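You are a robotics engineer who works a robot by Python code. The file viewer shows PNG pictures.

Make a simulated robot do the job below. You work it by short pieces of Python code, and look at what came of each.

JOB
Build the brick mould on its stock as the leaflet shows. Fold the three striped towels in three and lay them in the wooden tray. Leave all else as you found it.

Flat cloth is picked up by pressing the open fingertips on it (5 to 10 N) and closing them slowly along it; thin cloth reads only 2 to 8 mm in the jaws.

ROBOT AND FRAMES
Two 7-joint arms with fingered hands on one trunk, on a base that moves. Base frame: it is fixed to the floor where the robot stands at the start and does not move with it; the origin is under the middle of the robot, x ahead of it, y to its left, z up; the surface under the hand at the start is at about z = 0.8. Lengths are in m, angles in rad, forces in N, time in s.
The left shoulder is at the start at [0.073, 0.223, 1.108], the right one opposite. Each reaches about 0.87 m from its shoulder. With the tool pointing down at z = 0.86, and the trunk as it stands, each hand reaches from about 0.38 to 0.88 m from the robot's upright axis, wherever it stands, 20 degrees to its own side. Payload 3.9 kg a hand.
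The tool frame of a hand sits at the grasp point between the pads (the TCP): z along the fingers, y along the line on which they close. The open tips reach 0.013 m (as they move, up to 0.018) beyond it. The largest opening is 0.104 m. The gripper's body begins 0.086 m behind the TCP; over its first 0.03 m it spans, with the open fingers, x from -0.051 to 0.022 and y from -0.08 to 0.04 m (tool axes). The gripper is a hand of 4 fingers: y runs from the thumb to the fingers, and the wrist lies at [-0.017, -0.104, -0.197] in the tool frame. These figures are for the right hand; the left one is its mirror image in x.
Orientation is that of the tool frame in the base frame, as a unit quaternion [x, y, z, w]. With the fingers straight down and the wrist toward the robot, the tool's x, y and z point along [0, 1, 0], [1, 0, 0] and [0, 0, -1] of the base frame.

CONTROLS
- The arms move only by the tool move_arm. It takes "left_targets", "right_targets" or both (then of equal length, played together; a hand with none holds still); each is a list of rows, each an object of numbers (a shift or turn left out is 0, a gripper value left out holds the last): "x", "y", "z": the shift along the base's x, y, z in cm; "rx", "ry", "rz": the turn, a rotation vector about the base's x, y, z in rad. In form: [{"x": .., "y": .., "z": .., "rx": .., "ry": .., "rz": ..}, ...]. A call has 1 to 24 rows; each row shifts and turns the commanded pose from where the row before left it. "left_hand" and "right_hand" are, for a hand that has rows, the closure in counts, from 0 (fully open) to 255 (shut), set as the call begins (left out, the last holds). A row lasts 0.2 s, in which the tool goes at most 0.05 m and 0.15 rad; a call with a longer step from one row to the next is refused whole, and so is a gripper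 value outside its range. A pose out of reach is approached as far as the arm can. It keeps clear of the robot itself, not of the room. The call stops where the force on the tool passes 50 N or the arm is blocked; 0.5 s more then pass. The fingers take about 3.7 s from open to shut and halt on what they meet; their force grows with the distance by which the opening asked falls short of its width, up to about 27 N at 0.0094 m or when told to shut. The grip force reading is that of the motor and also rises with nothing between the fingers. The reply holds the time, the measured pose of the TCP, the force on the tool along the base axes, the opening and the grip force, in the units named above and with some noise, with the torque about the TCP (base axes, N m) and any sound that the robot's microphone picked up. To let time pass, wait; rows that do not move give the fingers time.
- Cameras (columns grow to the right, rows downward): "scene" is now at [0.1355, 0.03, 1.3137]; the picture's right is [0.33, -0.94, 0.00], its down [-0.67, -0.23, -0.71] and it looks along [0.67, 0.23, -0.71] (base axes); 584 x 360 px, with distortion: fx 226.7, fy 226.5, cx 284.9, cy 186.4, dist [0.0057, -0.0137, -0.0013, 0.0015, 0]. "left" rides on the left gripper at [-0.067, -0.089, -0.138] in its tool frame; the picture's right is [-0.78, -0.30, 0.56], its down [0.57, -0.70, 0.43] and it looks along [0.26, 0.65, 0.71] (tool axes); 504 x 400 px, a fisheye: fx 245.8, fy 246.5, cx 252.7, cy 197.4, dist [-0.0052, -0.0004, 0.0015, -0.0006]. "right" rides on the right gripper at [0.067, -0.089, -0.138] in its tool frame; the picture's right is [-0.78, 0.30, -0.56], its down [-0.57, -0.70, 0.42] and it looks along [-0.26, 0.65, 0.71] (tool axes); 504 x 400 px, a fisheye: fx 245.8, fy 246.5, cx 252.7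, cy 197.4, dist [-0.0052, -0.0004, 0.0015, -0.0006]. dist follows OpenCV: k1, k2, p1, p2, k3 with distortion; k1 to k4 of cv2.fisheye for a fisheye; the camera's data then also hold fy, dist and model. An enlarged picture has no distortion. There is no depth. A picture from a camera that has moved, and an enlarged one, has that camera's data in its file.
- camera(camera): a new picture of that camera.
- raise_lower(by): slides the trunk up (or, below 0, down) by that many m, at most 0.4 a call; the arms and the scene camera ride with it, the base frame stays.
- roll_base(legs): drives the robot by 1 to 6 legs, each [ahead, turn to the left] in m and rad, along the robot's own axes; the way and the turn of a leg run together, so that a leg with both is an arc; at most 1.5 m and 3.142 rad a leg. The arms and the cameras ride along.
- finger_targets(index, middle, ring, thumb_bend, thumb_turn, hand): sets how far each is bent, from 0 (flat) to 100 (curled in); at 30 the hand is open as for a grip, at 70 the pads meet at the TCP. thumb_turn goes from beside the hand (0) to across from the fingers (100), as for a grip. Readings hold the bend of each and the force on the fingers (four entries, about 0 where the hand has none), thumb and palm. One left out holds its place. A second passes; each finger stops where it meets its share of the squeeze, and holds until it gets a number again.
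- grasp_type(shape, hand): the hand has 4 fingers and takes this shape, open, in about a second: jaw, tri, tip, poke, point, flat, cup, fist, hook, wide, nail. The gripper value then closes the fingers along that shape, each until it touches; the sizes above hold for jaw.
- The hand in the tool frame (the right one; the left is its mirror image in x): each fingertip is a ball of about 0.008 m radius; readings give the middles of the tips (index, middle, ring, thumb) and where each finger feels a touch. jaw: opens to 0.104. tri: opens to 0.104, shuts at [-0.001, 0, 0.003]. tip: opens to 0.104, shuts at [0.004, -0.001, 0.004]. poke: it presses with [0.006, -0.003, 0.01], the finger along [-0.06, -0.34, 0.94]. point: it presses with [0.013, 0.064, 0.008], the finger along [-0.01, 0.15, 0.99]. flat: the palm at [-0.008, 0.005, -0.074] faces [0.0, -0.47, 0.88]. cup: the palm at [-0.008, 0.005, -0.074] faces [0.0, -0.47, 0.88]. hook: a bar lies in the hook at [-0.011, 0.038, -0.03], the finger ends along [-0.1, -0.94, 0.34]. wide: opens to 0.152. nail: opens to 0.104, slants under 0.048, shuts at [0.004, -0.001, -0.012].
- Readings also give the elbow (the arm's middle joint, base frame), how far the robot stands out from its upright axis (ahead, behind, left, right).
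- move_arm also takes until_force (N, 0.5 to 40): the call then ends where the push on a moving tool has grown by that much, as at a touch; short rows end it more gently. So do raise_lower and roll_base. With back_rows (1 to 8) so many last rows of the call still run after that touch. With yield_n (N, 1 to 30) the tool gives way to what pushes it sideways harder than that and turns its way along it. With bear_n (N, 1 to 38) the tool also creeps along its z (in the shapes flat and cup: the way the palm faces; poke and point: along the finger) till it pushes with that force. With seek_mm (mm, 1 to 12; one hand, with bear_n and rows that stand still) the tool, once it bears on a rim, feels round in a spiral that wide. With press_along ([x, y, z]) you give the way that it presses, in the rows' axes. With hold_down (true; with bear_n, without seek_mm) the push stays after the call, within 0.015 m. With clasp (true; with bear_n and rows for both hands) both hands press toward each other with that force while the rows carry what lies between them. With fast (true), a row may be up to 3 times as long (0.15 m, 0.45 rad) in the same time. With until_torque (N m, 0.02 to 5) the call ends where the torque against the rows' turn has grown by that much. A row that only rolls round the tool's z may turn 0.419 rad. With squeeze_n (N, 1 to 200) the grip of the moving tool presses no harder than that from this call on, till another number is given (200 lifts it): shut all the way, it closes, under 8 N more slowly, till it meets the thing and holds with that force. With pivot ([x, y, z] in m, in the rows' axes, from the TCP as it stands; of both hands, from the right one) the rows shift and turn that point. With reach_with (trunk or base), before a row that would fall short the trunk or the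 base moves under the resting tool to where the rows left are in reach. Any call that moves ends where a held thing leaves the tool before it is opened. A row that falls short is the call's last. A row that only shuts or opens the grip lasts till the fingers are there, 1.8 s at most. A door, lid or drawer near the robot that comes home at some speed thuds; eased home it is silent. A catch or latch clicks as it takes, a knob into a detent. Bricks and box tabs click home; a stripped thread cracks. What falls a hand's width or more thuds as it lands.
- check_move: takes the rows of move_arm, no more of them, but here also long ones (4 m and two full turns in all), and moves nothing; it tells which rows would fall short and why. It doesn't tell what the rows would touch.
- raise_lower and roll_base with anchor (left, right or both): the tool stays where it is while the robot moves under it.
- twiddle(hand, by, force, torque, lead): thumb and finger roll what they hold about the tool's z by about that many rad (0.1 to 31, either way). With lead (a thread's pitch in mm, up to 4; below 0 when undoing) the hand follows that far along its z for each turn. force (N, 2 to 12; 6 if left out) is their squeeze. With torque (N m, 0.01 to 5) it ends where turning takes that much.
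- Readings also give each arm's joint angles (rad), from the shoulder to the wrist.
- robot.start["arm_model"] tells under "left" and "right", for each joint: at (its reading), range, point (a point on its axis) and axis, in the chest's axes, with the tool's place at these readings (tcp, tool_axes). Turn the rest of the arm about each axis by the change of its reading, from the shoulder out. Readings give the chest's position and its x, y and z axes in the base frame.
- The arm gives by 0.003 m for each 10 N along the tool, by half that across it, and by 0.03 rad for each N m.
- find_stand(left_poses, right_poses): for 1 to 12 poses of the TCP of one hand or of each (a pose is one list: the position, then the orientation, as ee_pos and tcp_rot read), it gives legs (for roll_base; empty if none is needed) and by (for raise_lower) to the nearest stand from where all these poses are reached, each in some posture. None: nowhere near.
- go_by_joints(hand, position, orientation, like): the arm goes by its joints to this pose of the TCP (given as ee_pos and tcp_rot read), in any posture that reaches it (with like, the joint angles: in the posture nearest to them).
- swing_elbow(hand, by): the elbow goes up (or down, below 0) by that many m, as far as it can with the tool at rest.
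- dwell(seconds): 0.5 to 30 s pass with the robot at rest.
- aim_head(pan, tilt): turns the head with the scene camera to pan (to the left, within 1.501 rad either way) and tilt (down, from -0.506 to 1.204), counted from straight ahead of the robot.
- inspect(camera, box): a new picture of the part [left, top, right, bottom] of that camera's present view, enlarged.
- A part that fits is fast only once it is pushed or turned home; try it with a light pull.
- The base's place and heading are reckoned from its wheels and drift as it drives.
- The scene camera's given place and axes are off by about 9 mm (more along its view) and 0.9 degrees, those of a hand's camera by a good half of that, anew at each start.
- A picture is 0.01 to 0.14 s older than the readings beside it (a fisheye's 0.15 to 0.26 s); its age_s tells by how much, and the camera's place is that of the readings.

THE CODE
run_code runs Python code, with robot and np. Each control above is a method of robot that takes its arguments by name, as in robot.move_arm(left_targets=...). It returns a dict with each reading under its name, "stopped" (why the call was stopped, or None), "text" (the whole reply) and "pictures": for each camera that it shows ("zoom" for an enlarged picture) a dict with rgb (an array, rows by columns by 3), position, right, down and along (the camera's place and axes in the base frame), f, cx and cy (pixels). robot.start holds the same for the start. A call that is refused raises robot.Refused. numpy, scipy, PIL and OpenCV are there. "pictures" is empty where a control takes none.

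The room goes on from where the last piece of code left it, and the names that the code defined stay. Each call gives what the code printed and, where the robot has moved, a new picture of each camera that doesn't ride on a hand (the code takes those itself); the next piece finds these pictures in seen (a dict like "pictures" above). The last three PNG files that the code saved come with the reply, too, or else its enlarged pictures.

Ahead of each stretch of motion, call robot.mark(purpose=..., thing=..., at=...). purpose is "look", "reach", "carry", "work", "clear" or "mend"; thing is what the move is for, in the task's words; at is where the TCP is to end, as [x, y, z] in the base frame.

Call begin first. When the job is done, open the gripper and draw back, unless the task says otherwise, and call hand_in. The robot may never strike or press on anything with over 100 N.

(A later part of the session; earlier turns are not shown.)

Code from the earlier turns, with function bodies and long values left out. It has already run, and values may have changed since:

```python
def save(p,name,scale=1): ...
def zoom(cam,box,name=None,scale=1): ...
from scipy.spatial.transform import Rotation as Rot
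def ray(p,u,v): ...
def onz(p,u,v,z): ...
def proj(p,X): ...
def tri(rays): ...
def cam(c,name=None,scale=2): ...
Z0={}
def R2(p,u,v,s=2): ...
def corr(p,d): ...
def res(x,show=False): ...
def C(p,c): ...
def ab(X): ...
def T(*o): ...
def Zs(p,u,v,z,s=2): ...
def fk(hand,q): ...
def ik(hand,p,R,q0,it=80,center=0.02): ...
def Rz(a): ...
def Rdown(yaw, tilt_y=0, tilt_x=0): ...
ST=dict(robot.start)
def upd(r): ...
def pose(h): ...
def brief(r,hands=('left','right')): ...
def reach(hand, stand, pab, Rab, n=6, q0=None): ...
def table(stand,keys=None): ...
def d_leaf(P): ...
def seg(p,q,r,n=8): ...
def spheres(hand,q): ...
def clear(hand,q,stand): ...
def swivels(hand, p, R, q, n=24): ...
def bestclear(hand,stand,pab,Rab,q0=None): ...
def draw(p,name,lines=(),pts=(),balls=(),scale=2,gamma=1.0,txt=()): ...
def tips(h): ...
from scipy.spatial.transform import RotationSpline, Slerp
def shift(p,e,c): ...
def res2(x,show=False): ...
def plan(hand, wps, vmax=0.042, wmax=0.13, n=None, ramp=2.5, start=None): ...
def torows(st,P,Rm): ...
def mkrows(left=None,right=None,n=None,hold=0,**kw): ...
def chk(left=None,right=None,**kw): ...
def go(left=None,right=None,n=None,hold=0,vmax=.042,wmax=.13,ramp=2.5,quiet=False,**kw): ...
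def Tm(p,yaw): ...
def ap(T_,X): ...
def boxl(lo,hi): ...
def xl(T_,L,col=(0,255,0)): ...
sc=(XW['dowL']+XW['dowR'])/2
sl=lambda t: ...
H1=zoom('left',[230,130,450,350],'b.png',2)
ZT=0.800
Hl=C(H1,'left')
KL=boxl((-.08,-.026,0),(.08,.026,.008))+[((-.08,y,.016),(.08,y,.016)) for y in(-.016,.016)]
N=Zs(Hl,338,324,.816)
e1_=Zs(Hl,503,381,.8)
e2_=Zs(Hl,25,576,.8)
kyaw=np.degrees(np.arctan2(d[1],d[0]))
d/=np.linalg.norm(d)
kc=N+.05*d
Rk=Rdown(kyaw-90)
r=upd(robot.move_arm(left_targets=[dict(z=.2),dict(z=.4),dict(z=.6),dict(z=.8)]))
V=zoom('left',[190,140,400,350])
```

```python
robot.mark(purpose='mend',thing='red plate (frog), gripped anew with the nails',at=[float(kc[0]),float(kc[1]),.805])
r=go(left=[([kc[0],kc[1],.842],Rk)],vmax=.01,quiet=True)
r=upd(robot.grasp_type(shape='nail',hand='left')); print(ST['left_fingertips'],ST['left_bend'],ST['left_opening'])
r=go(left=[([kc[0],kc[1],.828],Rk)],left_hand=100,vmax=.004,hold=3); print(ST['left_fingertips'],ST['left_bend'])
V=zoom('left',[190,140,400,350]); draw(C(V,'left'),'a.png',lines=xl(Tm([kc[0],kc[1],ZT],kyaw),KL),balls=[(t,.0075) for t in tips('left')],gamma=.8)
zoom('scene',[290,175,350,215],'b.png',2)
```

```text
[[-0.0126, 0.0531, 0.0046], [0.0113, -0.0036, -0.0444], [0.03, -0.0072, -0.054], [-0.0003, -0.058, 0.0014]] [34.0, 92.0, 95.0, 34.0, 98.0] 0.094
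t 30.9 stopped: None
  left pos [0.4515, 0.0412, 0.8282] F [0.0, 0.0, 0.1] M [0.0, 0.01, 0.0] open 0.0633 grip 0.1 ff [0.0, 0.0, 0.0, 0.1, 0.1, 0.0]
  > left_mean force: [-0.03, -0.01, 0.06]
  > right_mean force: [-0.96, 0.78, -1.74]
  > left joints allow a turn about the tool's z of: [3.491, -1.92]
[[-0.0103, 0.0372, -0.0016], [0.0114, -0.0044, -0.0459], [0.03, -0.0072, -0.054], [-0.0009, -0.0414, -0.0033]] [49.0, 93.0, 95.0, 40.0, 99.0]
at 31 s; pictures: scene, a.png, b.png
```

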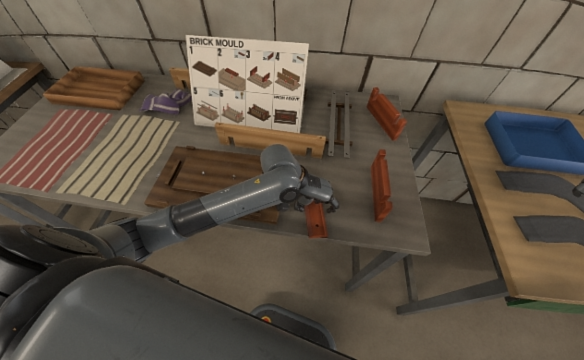

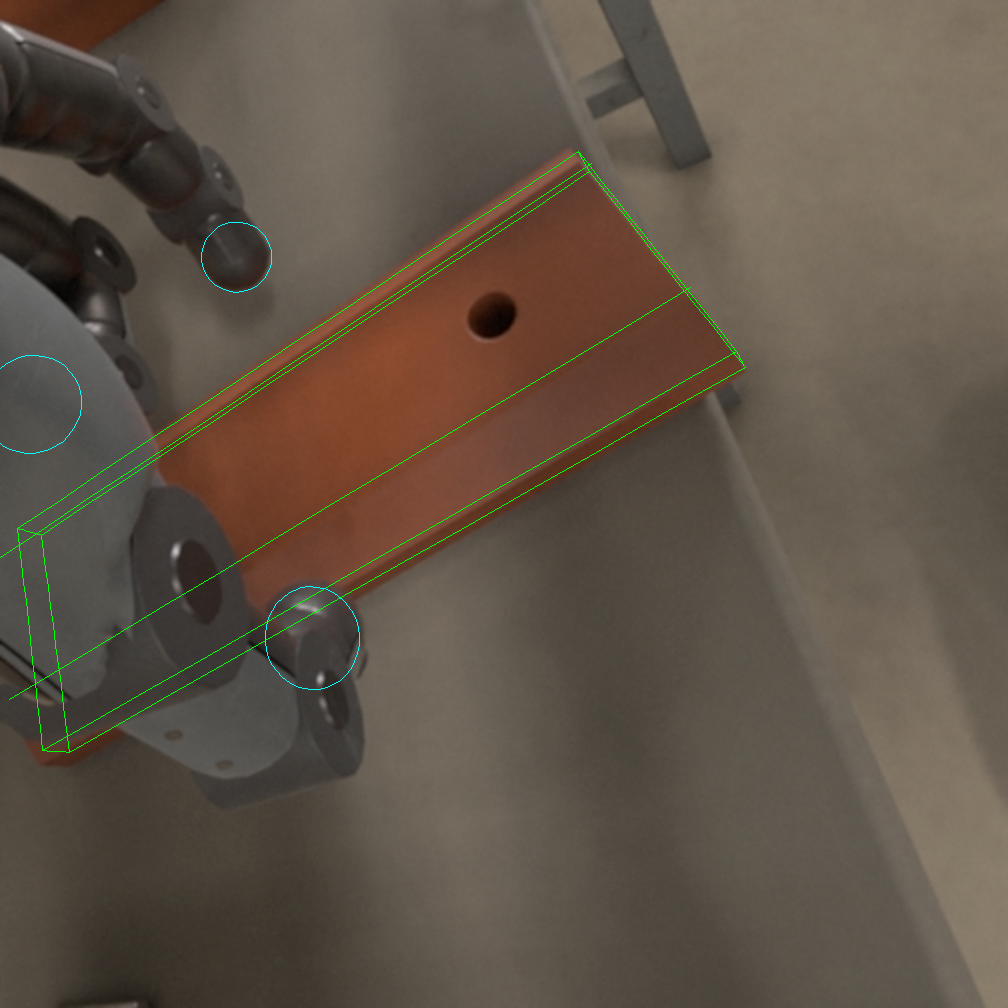

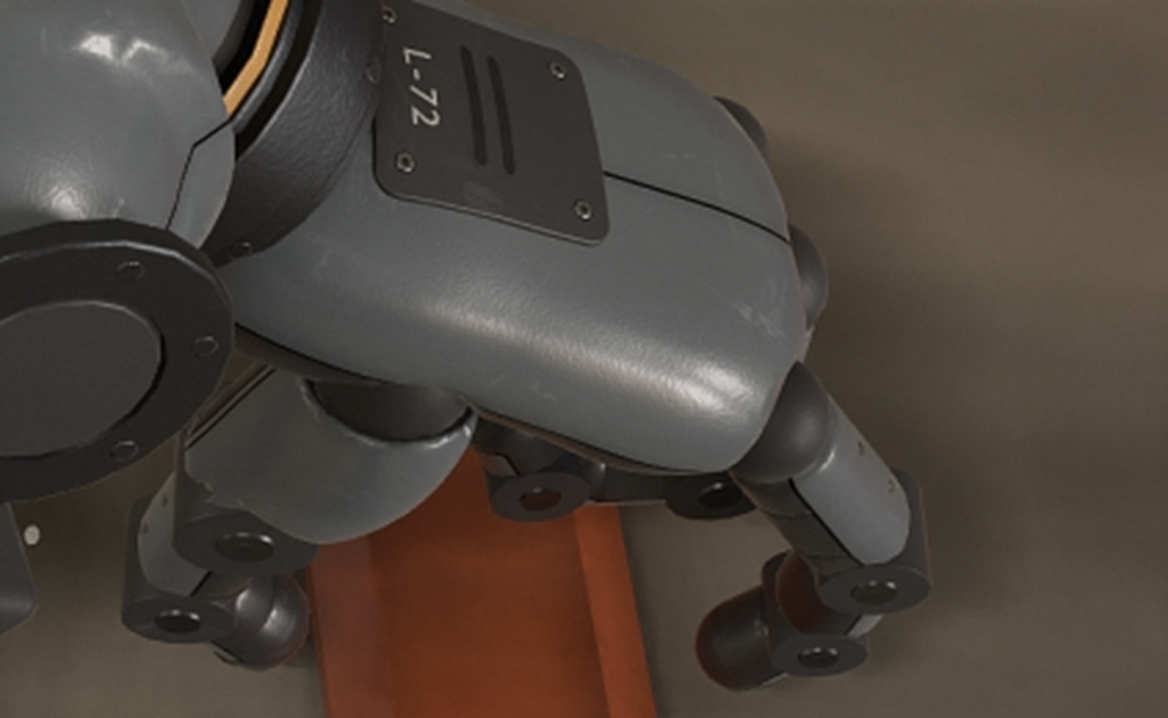

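```python
Vc=C(V,'left'); th=np.radians(11.75); A=np.array([np.cos(th),np.sin(th),0]); B=np.array([-np.sin(th),np.cos(th),0])
im=Vc['rgb'].astype(float).sum(2)
for v in (60,450,600,800,950):
    row=im[v//2]; us=np.arange(250,504); 
    print(v,[ (round(ab(Zs(Vc,2*u,v,.8))[0],4),int(row[u])) for u in range(250,504,2) if .366<ab(Zs(Vc,2*u,v,.8))[0]<.381][::2])
print(ab(kc), ab(Zs(Vc,492,315,.816)))
def W(a,b,z): return a*A+b*B+np.array([0,0,z])
TY=11.75
chk(left=[(W(.405,-.05,.813),Rdown(TY-9-90)),(W(.355,-.045,.806),Rdown(TY-9-90))])
```

```text
60 [(np.float64(0.3807), 215), (np.float64(0.379), 214), (np.float64(0.3774), 227), (np.float64(0.3758), 292), (np.float64(0.3743), 258), (np.float64(0.3727), 274), (np.float64(0.3712), 273), (np.float64(0.3696), 272), (np.float64(0.3681), 275), (np.float64(0.3666), 270)]
450 [(np.float64(0.3807), 151), (np.float64(0.3795), 150), (np.float64(0.3783), 148), (np.float64(0.3771), 149), (np.float64(0.3759), 163), (np.float64(0.3748), 196), (np.float64(0.3736), 236), (np.float64(0.3725), 205), (np.float64(0.3714), 203), (np.float64(0.3702), 201), (np.float64(0.3691), 213), (np.float64(0.368), 211), (np.float64(0.3669), 211)]
600 [(np.float64(0.3809), 186), (np.float64(0.3798), 190), (np.float64(0.3787), 189), (np.float64(0.3776), 184), (np.float64(0.3766), 213), (np.float64(0.3755), 228), (np.float64(0.3745), 238), (np.float64(0.3734), 244), (np.float64(0.3724), 245), (np.float64(0.3714), 244), (np.float64(0.3704), 229), (np.float64(0.3693), 233), (np.float64(0.3684), 239), (np.float64(0.3674), 228), (np.float64(0.3664), 224)]
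800 [(np.float64(0.3806), 204), (np.float64(0.3796), 198), (np.float64(0.3787), 197), (np.float64(0.3777), 206), (np.float64(0.3768), 229), (np.float64(0.3758), 236), (np.float64(0.3749), 242), (np.float64(0.374), 246), (np.float64(0.373), 285), (np.float64(0.3721), 290), (np.float64(0.3712), 291), (np.float64(0.3703), 290), (np.float64(0.3694), 291), (np.float64(0.3685), 289), (np.float64(0.3677), 292), (np.float64(0.3668), 283)]
950 [(np.float64(0.3808), 199), (np.float64(0.3799), 201), (np.float64(0.379), 197), (np.float64(0.3781), 201), (np.float64(0.3772), 219), (np.float64(0.3764), 241), (np.float64(0.3755), 253), (np.float64(0.3746), 244), (np.float64(0.3738), 242), (np.float64(0.3729), 311), (np.float64(0.3721), 303), (np.float64(0.3713), 306), (np.float64(0.3704), 307), (np.float64(0.3696), 308), (np.float64(0.3688), 315)]
[ 0.4506 -0.0515  0.816 ] [ 0.4023 -0.0617  0.816 ]
rows [7]
every row is in reach
left fingertips at the last pose, as now bent (base frame): [[0.349, -0.01, 0.807], [0.368, 0.033, 0.852], [0.386, 0.037, 0.86], [0.354, 0.07, 0.809]]
at 31 s; pictures: scene
```

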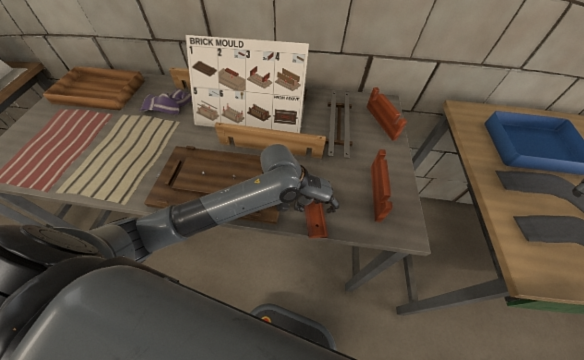

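```python
robot.mark(purpose='mend',thing='red plate (frog), slid to the table edge for a lower grip',at=[float(v) for v in W(.403,-.052,.8135)])
r=upd(robot.grasp_type(shape='tri',hand='left'))
dk=Rz(np.radians(kyaw))@np.array([1,0,0.]); g=kc+.008*dk
r=go(left=[([g[0],g[1],.8145],Rk)],left_hand=85,vmax=.005,hold=1)
r=upd(robot.move_arm(left_targets=[dict(z=0.)]*4,left_hand=255,squeeze_n=4)); brief(r,['left'])
if .044<ST['left_opening']<.056:
    ky2=TY-9; dk2=Rz(np.radians(ky2))@np.array([1,0,0.]); kc2=W(.396,-.052,.816); g2=kc2+.008*dk2
    r=go(left=[([g2[0],g2[1],.8145],Rdown(ky2-90))],vmax=.009,wmax=.06,hold=1)
    V=zoom('left',[190,140,400,350]); draw(C(V,'left'),'a.png',lines=xl(Tm([kc2[0],kc2[1],ZT],ky2),KL)+[(W(.3735,-.15,.8),W(.3735,.05,.8),(255,0,0))],balls=[(t,.0075) for t in tips('left')],gamma=.8)
```

```text
t 33.7 stopped: None
  left pos [0.459, 0.045, 0.8137] F [0.0, 0.0, 0.3] M [0.02, 0.0, 0.0] open 0.0688 grip 0.0 ff [0.1, 0.0, 0.0, 0.0, 0.1, 0.1]
  > left joints allow a turn about the tool's z of: [3.316, -1.745]
t 35.7 stopped: None
  left pos [0.459, 0.045, 0.814] F [-0.4, 0.5, 0.9] M [0.02, -0.01, 0.01] open 0.0492 grip 4.4 ff [1.2, 2.1, 0.0, 0.0, 3.8, 0.1]
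  > left_mean force: [-0.17, 0.19, 0.57]
  > left_touch: [[-0.01, 0.0269, 0.0051], [0.0107, 0.0263, 0.0055], -, [0.0006, -0.0285, 0.0057]]
  > right_mean force: [-0.93, 0.7, -1.85]
  > left joints allow a turn about the tool's z of: [3.316, -1.745]
t 38.0 stopped: None
  left pos [0.4069, 0.0296, 0.8161] F [1.1, 0.1, 3.2] M [-0.03, -0.01, 0.0] open 0.0477 grip 3.7 ff [1.6, 1.8, 0.1, 0.0, 3.3, 0.0]
  > left_touch: [[-0.0097, 0.0262, 0.0068], [0.0108, 0.0258, 0.0069], -, [-0.0001, -0.0278, 0.0076]]
  > left joints allow a turn about the tool's z of: [3.316, -2.094]
at 38 s; pictures: scene, a.png
```

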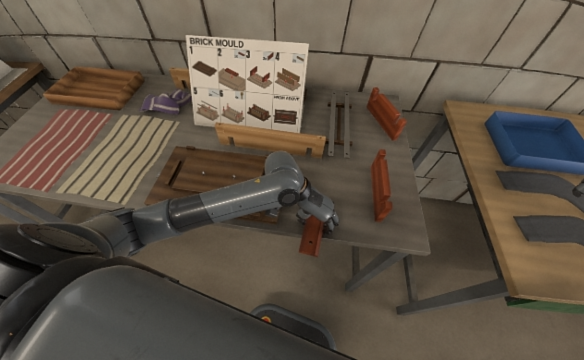

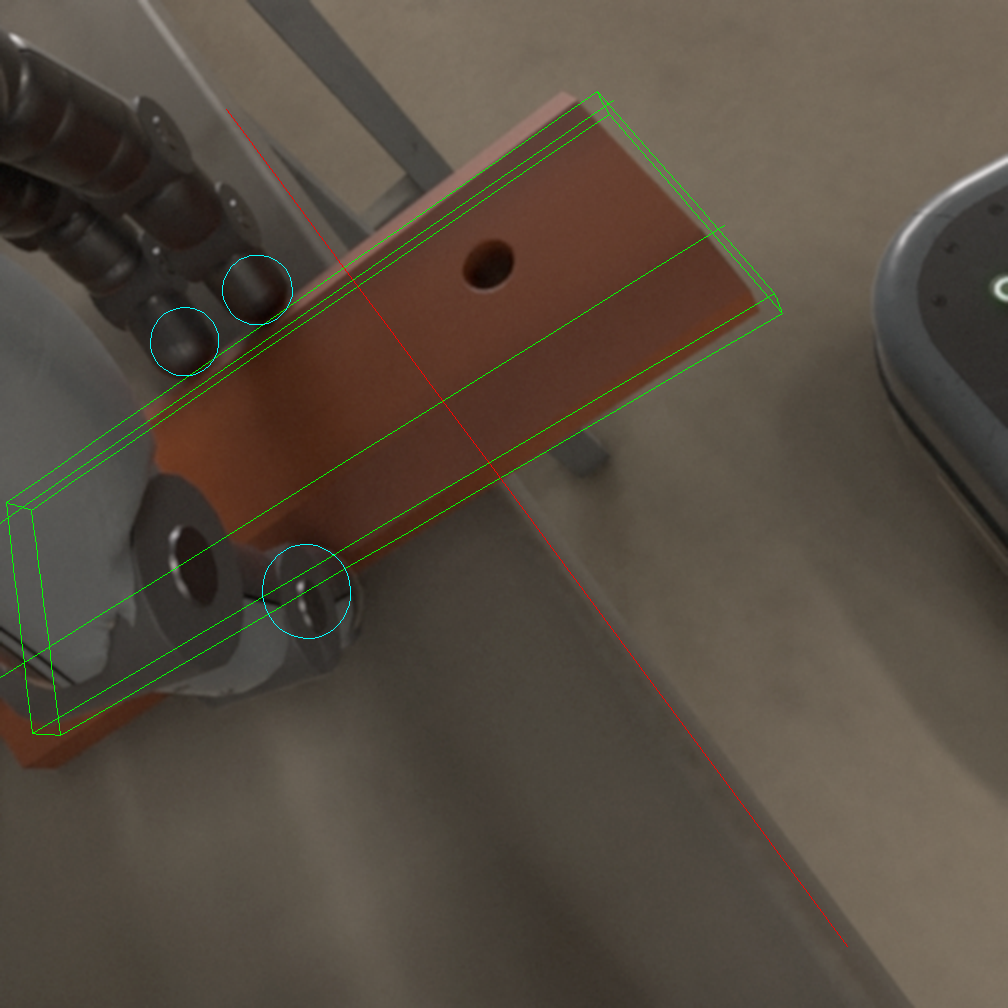

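```python
Vc=C(V,'left')
N=Zs(Vc,488,266,.816); e1_=Zs(Vc,761,310,.8); e2_=Zs(Vc,52,768,.8); d=e2_-e1_
kyaw=np.degrees(np.arctan2(d[1],d[0])); print(np.linalg.norm(d)); d/=np.linalg.norm(d); kc=N+.05*d; print(kyaw,ab(kc),ab(N))
nrm=np.array([-d[1],d[0],0]); sg=.042
g=kc-sg*d
print('thumb a',ab(g+.034*nrm)[0],'middle a',ab(g-.034*nrm+.011*d)[0])
```

```text
0.16145508160985808
5.290844806876453 [ 0.3999 -0.052   0.816 ] [ 0.3502 -0.0464  0.816 ]
thumb a 0.36198756352633626 middle a 0.365268086260682
at 38 s; pictures: none, as the robot has not moved
```

```python
robot.mark(purpose='mend',thing='red plate (frog), gripped at its overhanging end',at=[float(g[0]),float(g[1]),.807])
Rk=Rdown(kyaw-90); x,Rc=pose('left')
rows=mkrows(left=[([g[0]+.004*d[0],g[1]+.004*d[1],.8165],Rk),([g[0],g[1],.8072],Rk)],vmax=.01,hold=1)
r=upd(robot.move_arm(left_targets=[dict(z=0.)]*3+rows['left_targets'],left_hand=88)); brief(r,['left']); print(ST['left_fingertips'])
V=zoom('left',[190,140,400,350]); draw(C(V,'left'),'a.png',lines=xl(Tm([kc[0],kc[1],ZT],kyaw),KL)+[(W(.3735,-.15,.8),W(.3735,.05,.8),(255,0,0))],balls=[(t,.0075) for t in tips('left')],gamma=.8)
```

```text
t 41.7 stopped: None
  left pos [0.36, 0.0273, 0.8054] F [0.1, 0.2, 0.3] M [-0.01, 0.01, 0.0] open 0.067 grip 0.1 ff [0.1, 0.0, 0.1, 0.0, 0.0, 0.1]
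  > left joints allow a turn about the tool's z of: [4.363, -1.745]
[[-0.0104, 0.042, 0.0037], [0.0108, 0.0425, 0.0021], [0.0304, -0.0071, -0.0534], [-0.0001, -0.0428, 0.0037]]
at 42 s; pictures: scene, a.png
```

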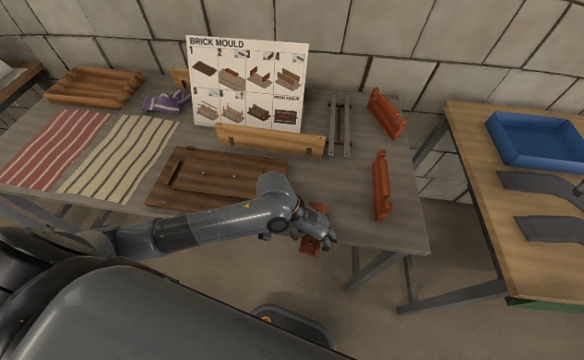

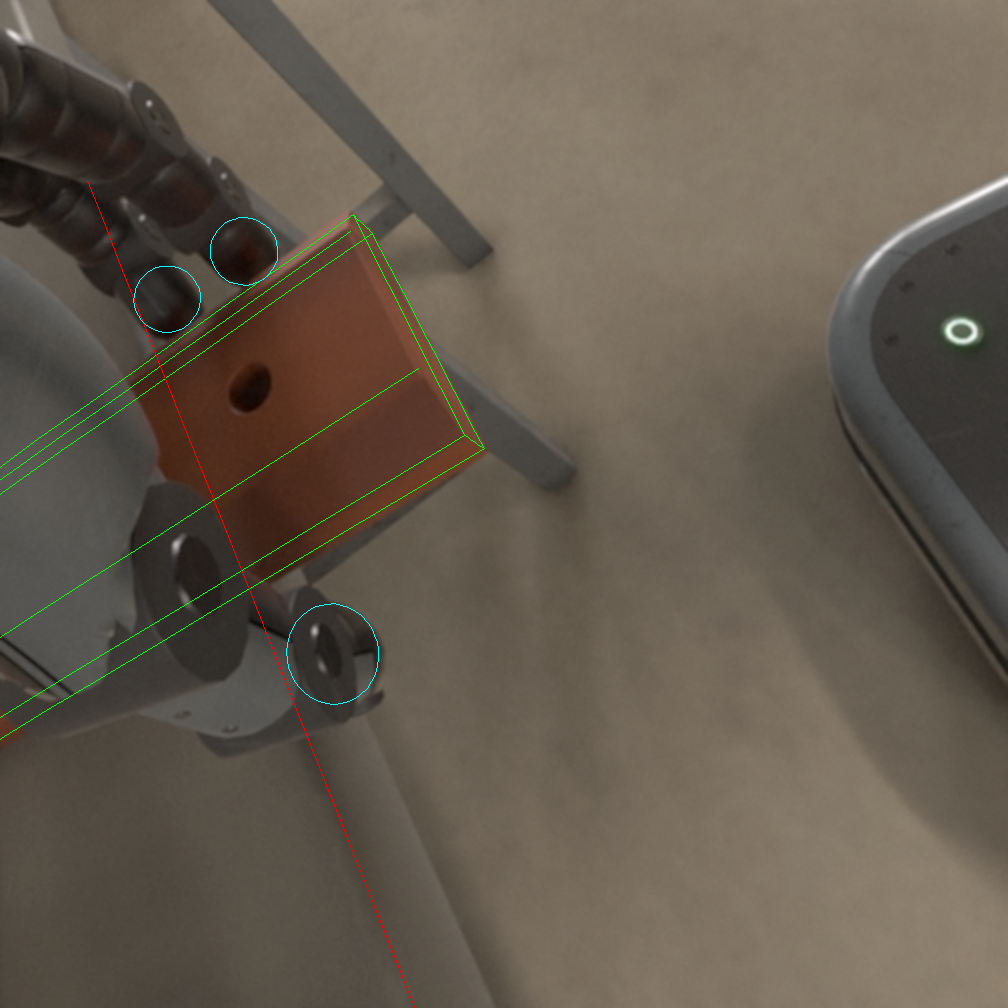

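```python
CMD={}
def cmdpose(h):
    if h in CMD:
        x,R=pose(h)
        if np.linalg.norm(CMD[h][0]-x)<.012: return CMD[h]
    return pose(h)
def mkrows(left=None,right=None,n=None,hold=0,pre=0,**kw):
    Wd={h:w for h,w in(('left',left),('right',right)) if w}
    N=max(max(plan(h,w,start=cmdpose(h),**kw)[3] for h,w in Wd.items()),n or 1)
    out={}
    for h,w in Wd.items():
        st,P,Rm,_=plan(h,w,n=N,start=cmdpose(h),**kw); out[h+'_targets']=[dict(x=0.)]*pre+torows(st,P,Rm)+[dict(x=0.)]*hold
    return out
def go(left=None,right=None,n=None,hold=0,pre=0,vmax=.042,wmax=.13,ramp=2.5,quiet=False,**kw):
    rows=mkrows(left,right,n=n,hold=hold,pre=pre,vmax=vmax,wmax=wmax,ramp=ramp)
    r=upd(robot.move_arm(**rows,**kw))
    for h,w in(('left',left),('right',right)):
        if not w: continue
        if r['stopped'] or any(k in kw for k in('bear_n','yield_n','seek_mm')): CMD.pop(h,None)
        else: CMD[h]=(np.array(w[-1][0],float),w[-1][1])
    if not quiet or r['stopped']: brief(r,[k[:-8] for k in rows])
    return r
def brief(r,hands=('left','right')):
    print('t',r.get('t'),'stopped:',r.get('stopped'))
    for h in hands:
        print(' ',h,'pos',r[h+'_ee_pos'],'F',r[h+'_force'],'M',r[h+'_moment'],'open',r[h+'_opening'],'grip',r[h+'_grasp_force'],'ff',r[h+'_finger forces'])
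    std=set(robot.start.keys())
    for ln in r['text'].split('\n'):
        k=ln.split(':')[0]
        if k in std or not ln.strip() or 'joints allow' in ln or (r.get('stopped') and ln.strip()==r['stopped']): continue
        if k.endswith('mean force') and k.split('_')[0] not in hands: continue
        print('  >',ln)
x,Rc=pose('left')
r=go(left=[([x[0],x[1],.8078],Rk)],n=1,hold=6,left_hand=255,squeeze_n=20); print(ST['left_fingertips'])
robot.mark(purpose='carry',thing='red plate (frog) onto the dowels of the stock',at=[float(sc[0]),float(sc[1]-.04),.85])
r=go(left=[([x[0]+.012,x[1]+.002,.826],Rk)],vmax=.006,hold=2); print(ST['left_fingertips'])
V=zoom('left',[170,140,380,350]); x,Rc=pose('left'); draw(C(V,'left'),'a.png',lines=xl(Tm(x+sg*d-[0,0,.0078],kyaw),KL),balls=[(t,.0075) for t in tips('left')],gamma=.8)
zoom('scene',[270,190,360,265],'b.png',2)
```

```text
t 43.4 stopped: None
  left pos [0.3601, 0.0272, 0.8084] F [-0.2, 0.1, 0.4] M [0.02, 0.0, 0.0] open 0.0466 grip 19.8 ff [10.1, 9.7, 0.1, 0.0, 20.0, 0.0]
  > left_mean force: [-0.03, 0.06, 0.28]
  > left_touch: [[-0.0094, 0.026, 0.0039], [0.0109, 0.0266, 0.0043], -, [-0.0001, -0.0273, 0.0029]]
[[-0.01, 0.0318, 0.0039], [0.0107, 0.0321, 0.0039], [0.0304, -0.0064, -0.0601], [0.0007, -0.0326, 0.0034]]
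t 45.1 stopped: None
  left pos [0.3717, 0.0298, 0.8268] F [-0.1, 0.2, -0.9] M [-0.04, 0.04, 0.0] open 0.0455 grip 20.2 ff [10.5, 9.5, 0.1, 0.0, 19.9, 0.0]
  > left_mean force: [-0.22, 0.39, -0.9]
  > left_touch: [[-0.0106, 0.0268, 0.0043], [0.011, 0.0275, 0.0034], -, [-0.0004, -0.0267, 0.0022]]
[[-0.01, 0.0318, 0.0039], [0.0107, 0.0321, 0.0039], [0.03, -0.0051, -0.0643], [0.0, -0.0322, 0.0034]]
at 45 s; pictures: scene, a.png, b.png
```

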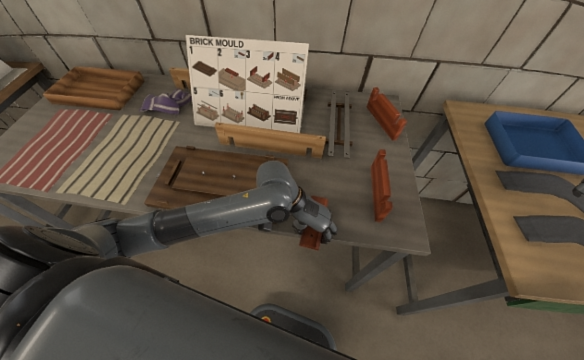

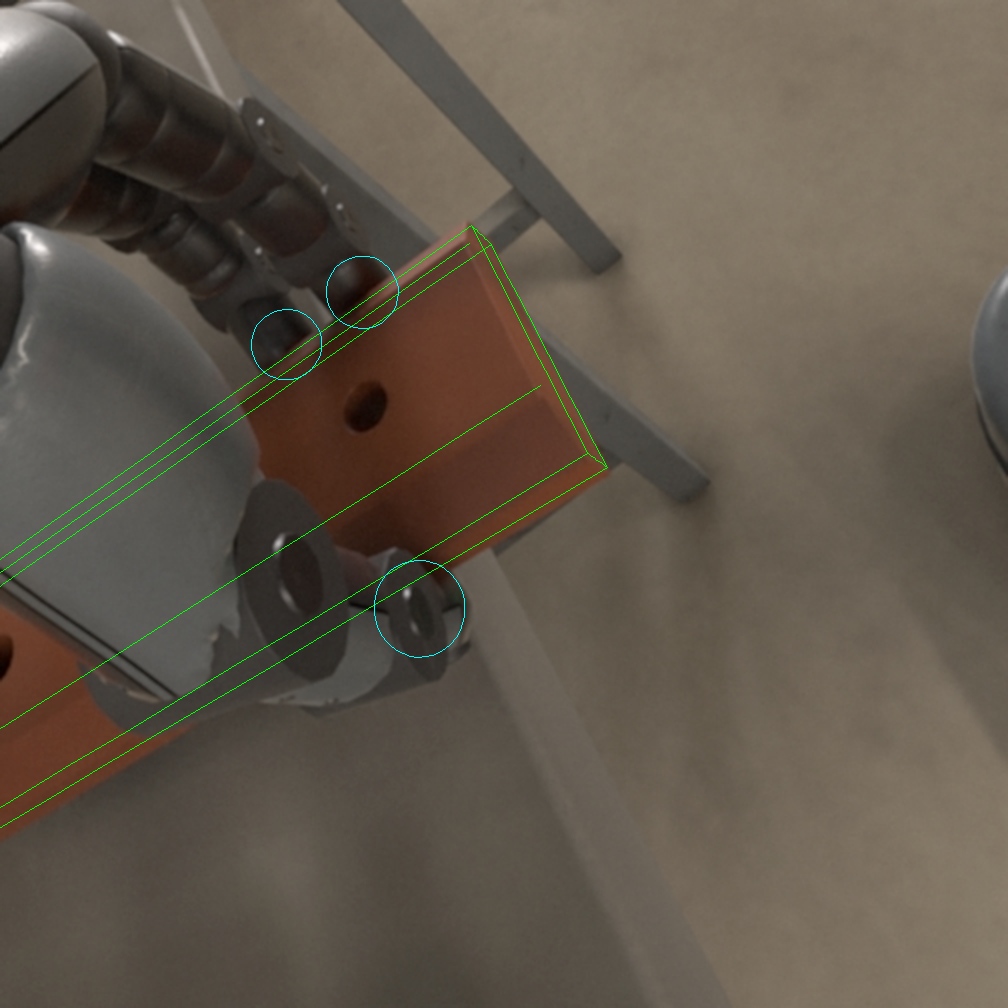

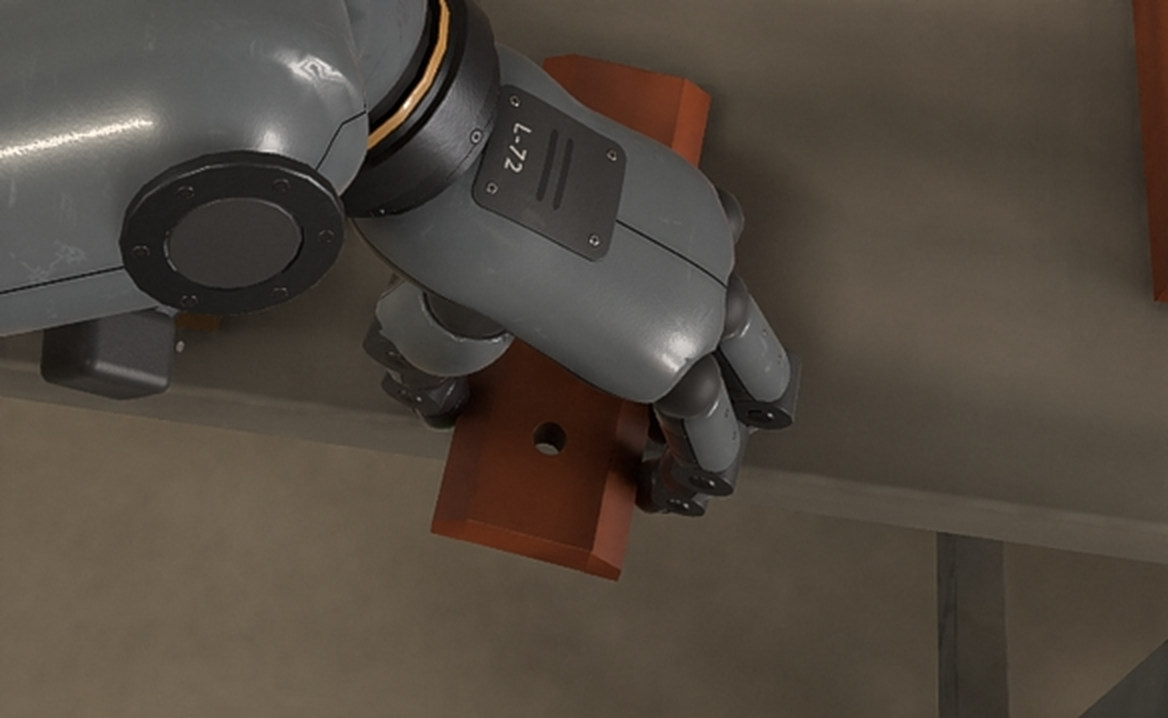

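```python
x,Rc=cmdpose('left'); tg=sc-sg*B; syaw=TY
Rm=Rot.from_matrix([Rc,Rdown(syaw)]); sl=lambda t:Slerp([0,1],Rm)(t).as_matrix()
wp=[(x+[0.02,0.012,.045],sl(.05)),([.44,.15,.892],sl(.4)),([tg[0],tg[1]-.03,.888],sl(.92)),([tg[0],tg[1],.872],sl(1))]
chk(left=wp,vmax=.03,wmax=.11)
r=go(left=wp,vmax=.03,wmax=.11,hold=2); print(ST['left_joint angles'],ST['left_fingertips'])
cam('left','a.png')
H1=zoom('left',[140,150,380,390],'b.png',2)
H1s=zoom('scene',[140,135,300,235],'c.png',2)
```

```text
rows [19]
every row is in reach
left fingertips at the last pose, as now bent (base frame): [[0.495, 0.316, 0.868], [0.49, 0.336, 0.868], [0.45, 0.348, 0.936], [0.43, 0.312, 0.869]]
t 49.4 stopped: None
  left pos [0.4613, 0.3186, 0.8718] F [0.1, -0.5, -0.3] M [0.05, 0.06, 0.03] open 0.0455 grip 20.0 ff [10.5, 9.3, 0.0, 0.0, 19.9, 0.0]
  > left_mean force: [0.29, -0.28, -0.25]
  > left_touch: [[-0.01, 0.0267, 0.0035], [0.0114, 0.0271, 0.0045], -, [0.0004, -0.027, 0.0031]]
[-0.262, 0.62, -0.166, 2.248, 0.183, -1.271, 0.651] [[-0.01, 0.0318, 0.0039], [0.0107, 0.0321, 0.0039], [0.03, -0.0051, -0.0643], [0.0, -0.0322, 0.0034]]
at 49 s; pictures: scene, a.png, b.png, c.png
```

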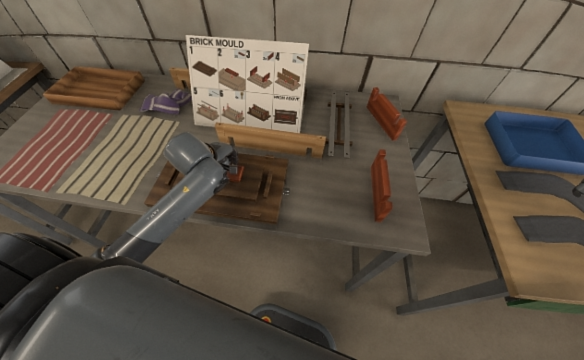

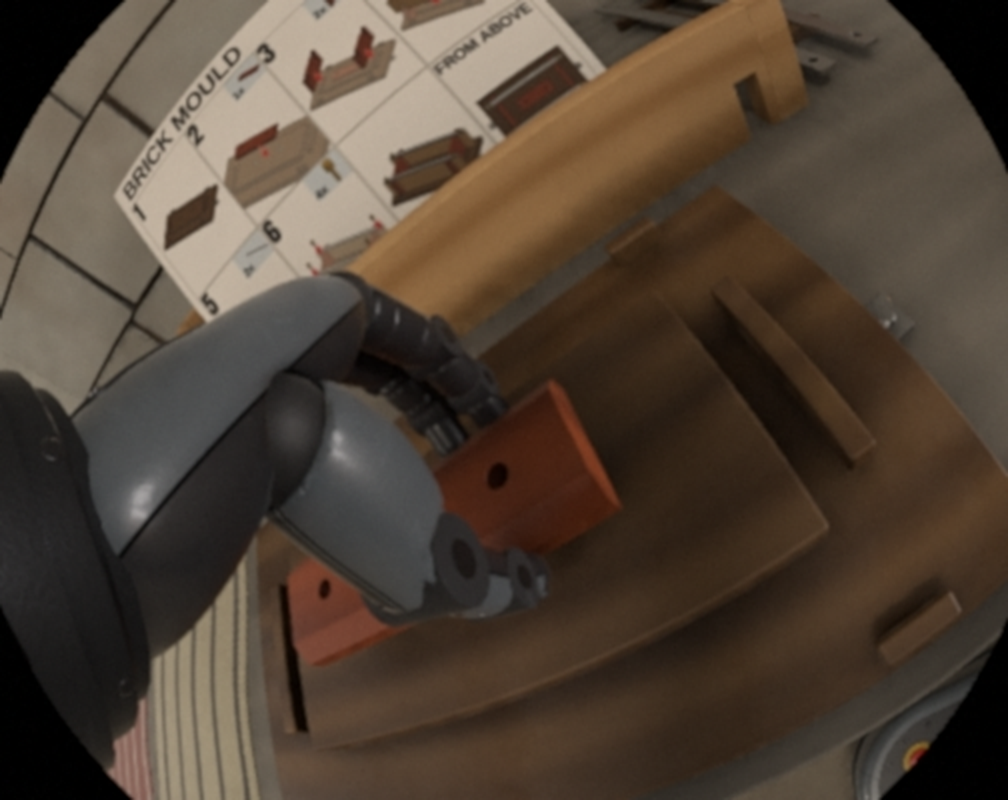

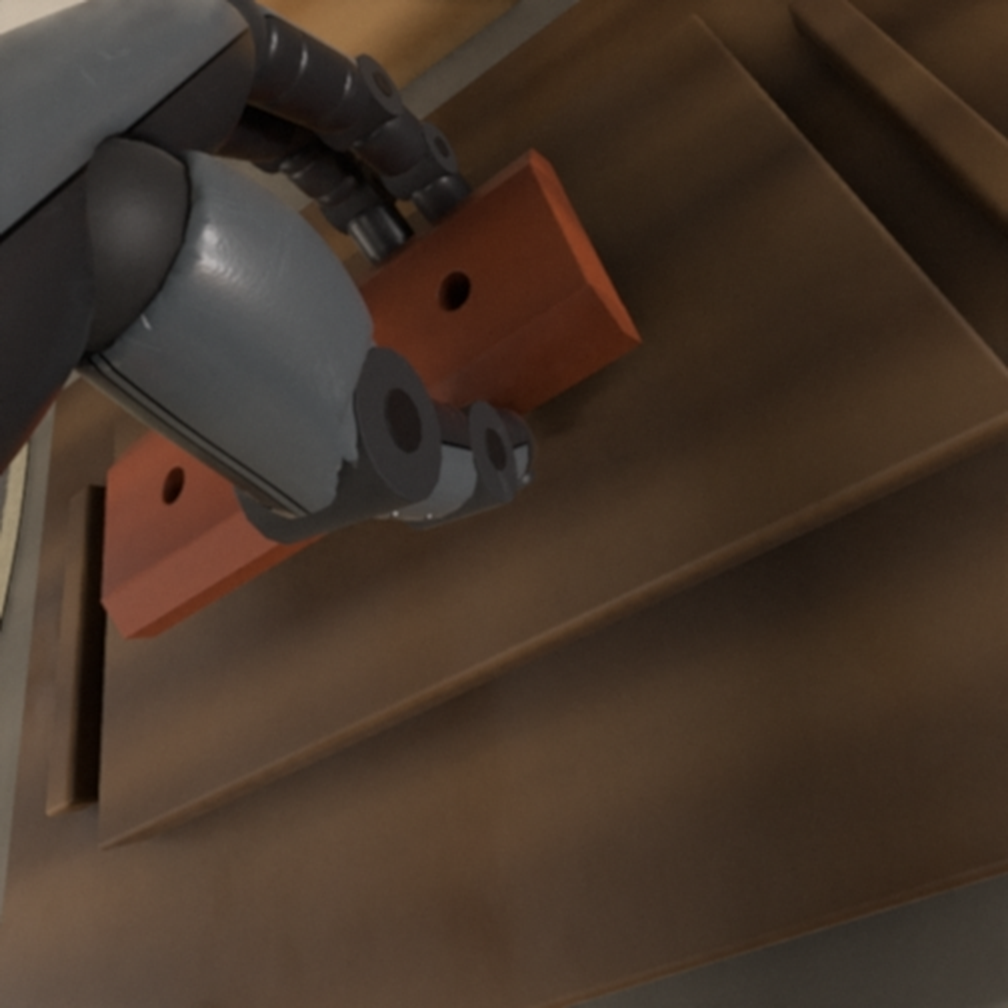

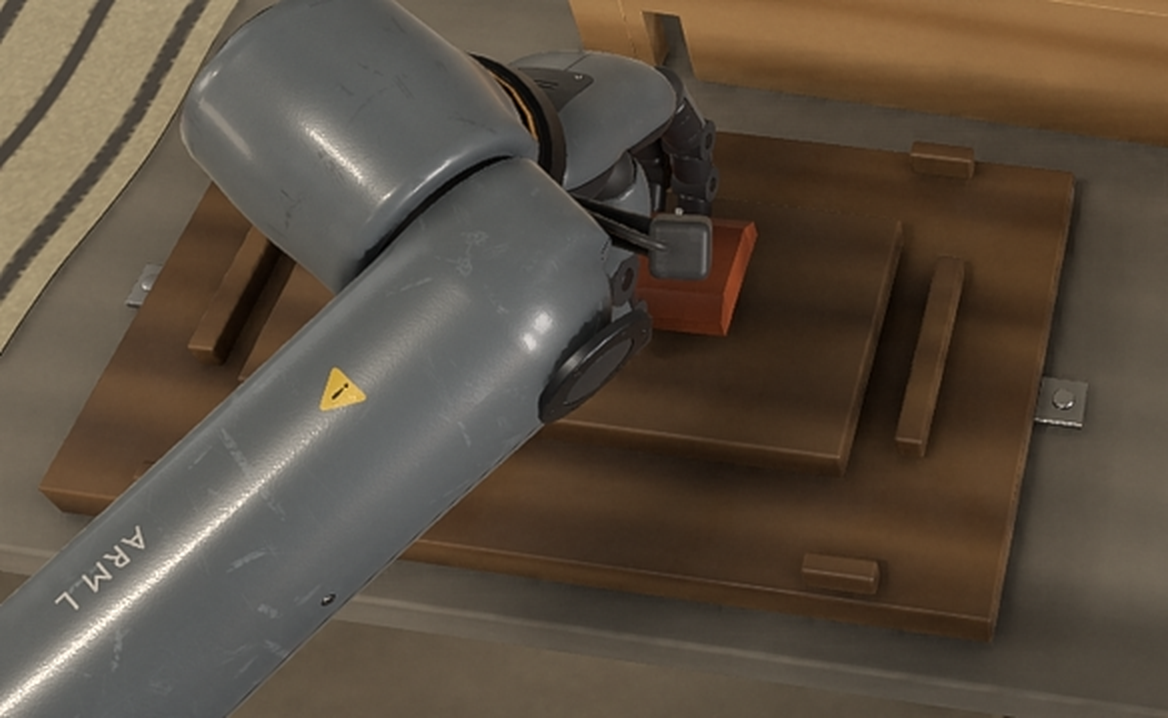

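```python
H2=zoom('left',[290,85,470,290]); H3=zoom('left',[215,180,325,290]); H4=zoom('left',[130,270,240,385])
def gsave(p,name,g=.65): draw(p,name,gamma=g)
gsave(H2,'a.png');gsave(H3,'b.png');gsave(H4,'c.png')
```

```text
at 49 s; pictures: a.png, b.png, c.png
```

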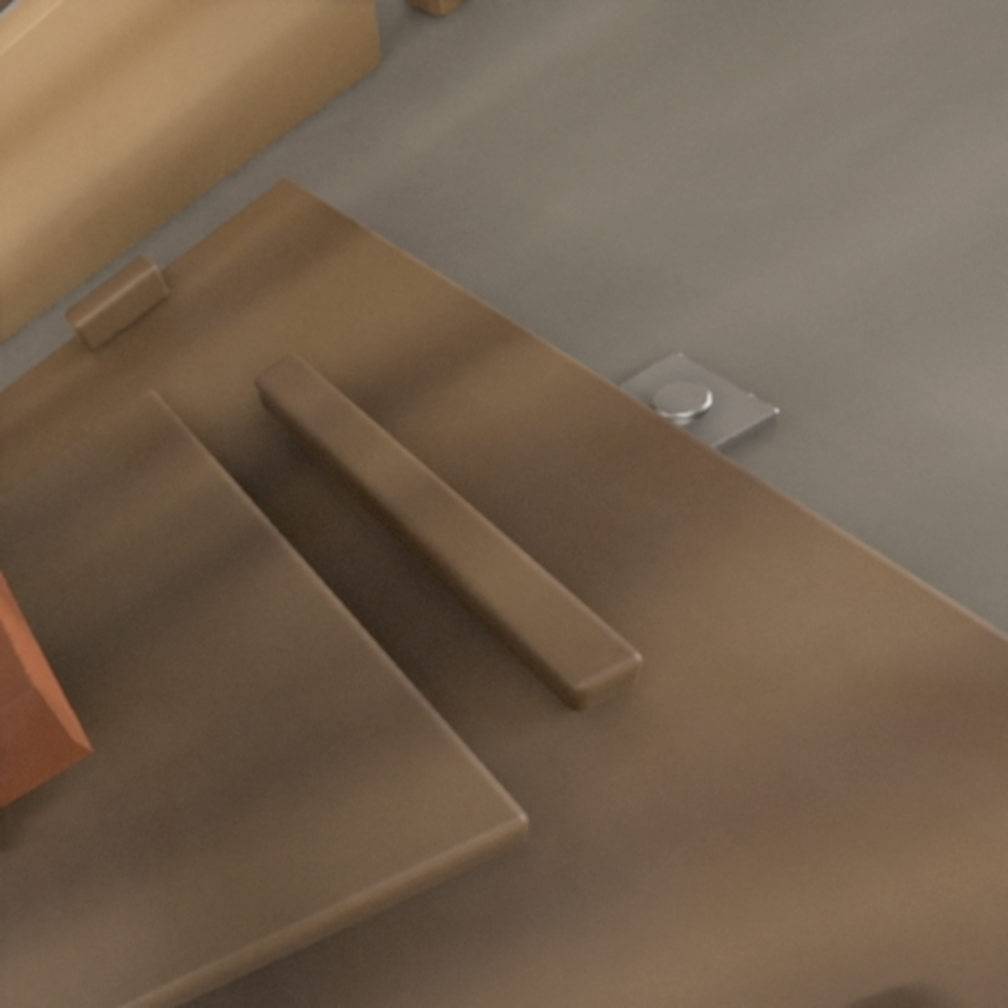

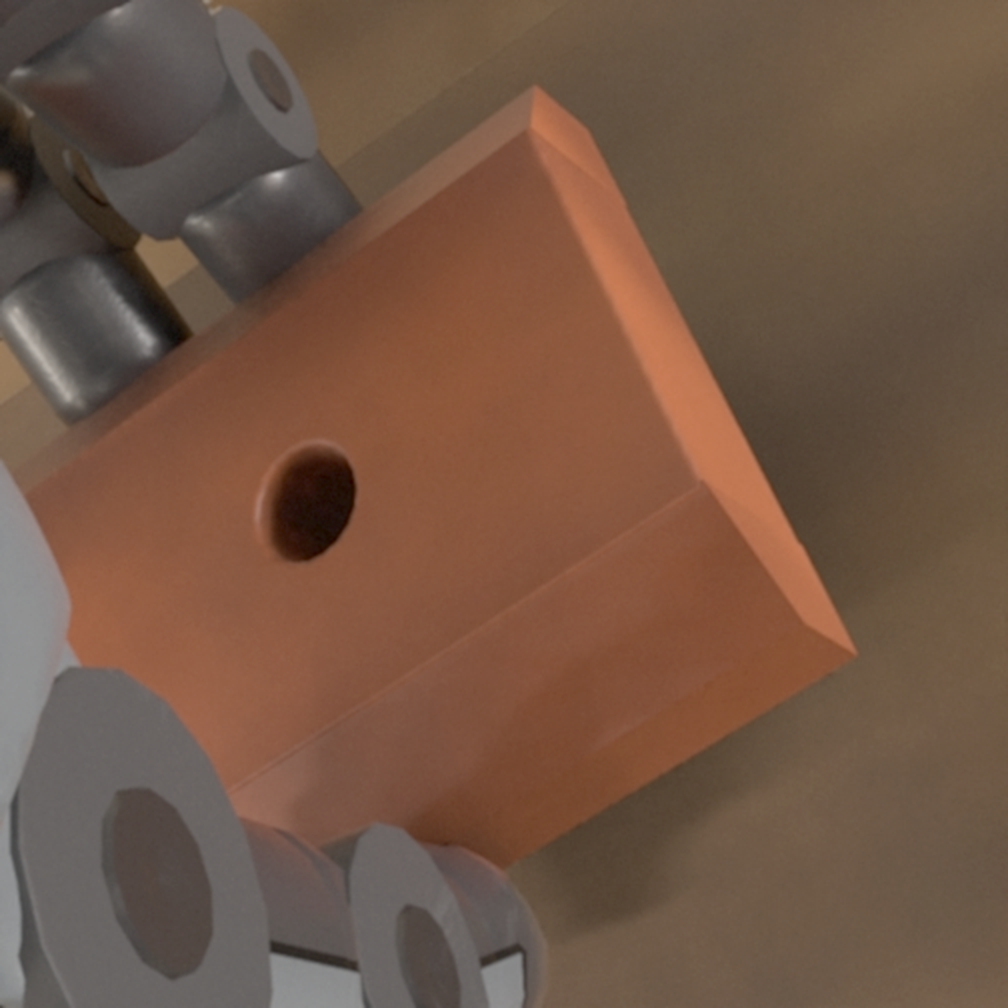

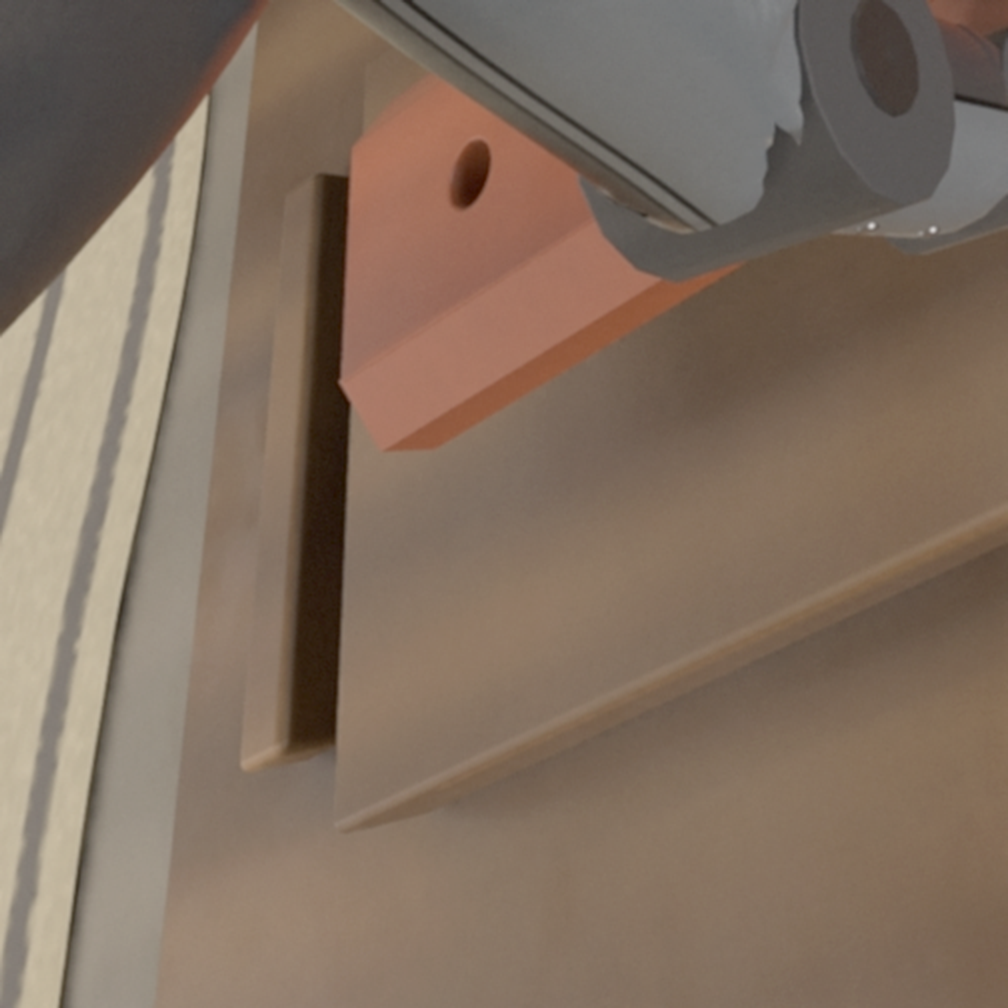

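```python
gsave(Z0['s_stockL'],'a.png');gsave(Z0['s_stockR'],'b.png');gsave(Z0['l_stock3'],'c.png')
```

```text
at 49 s; pictures: a.png, b.png, c.png
```

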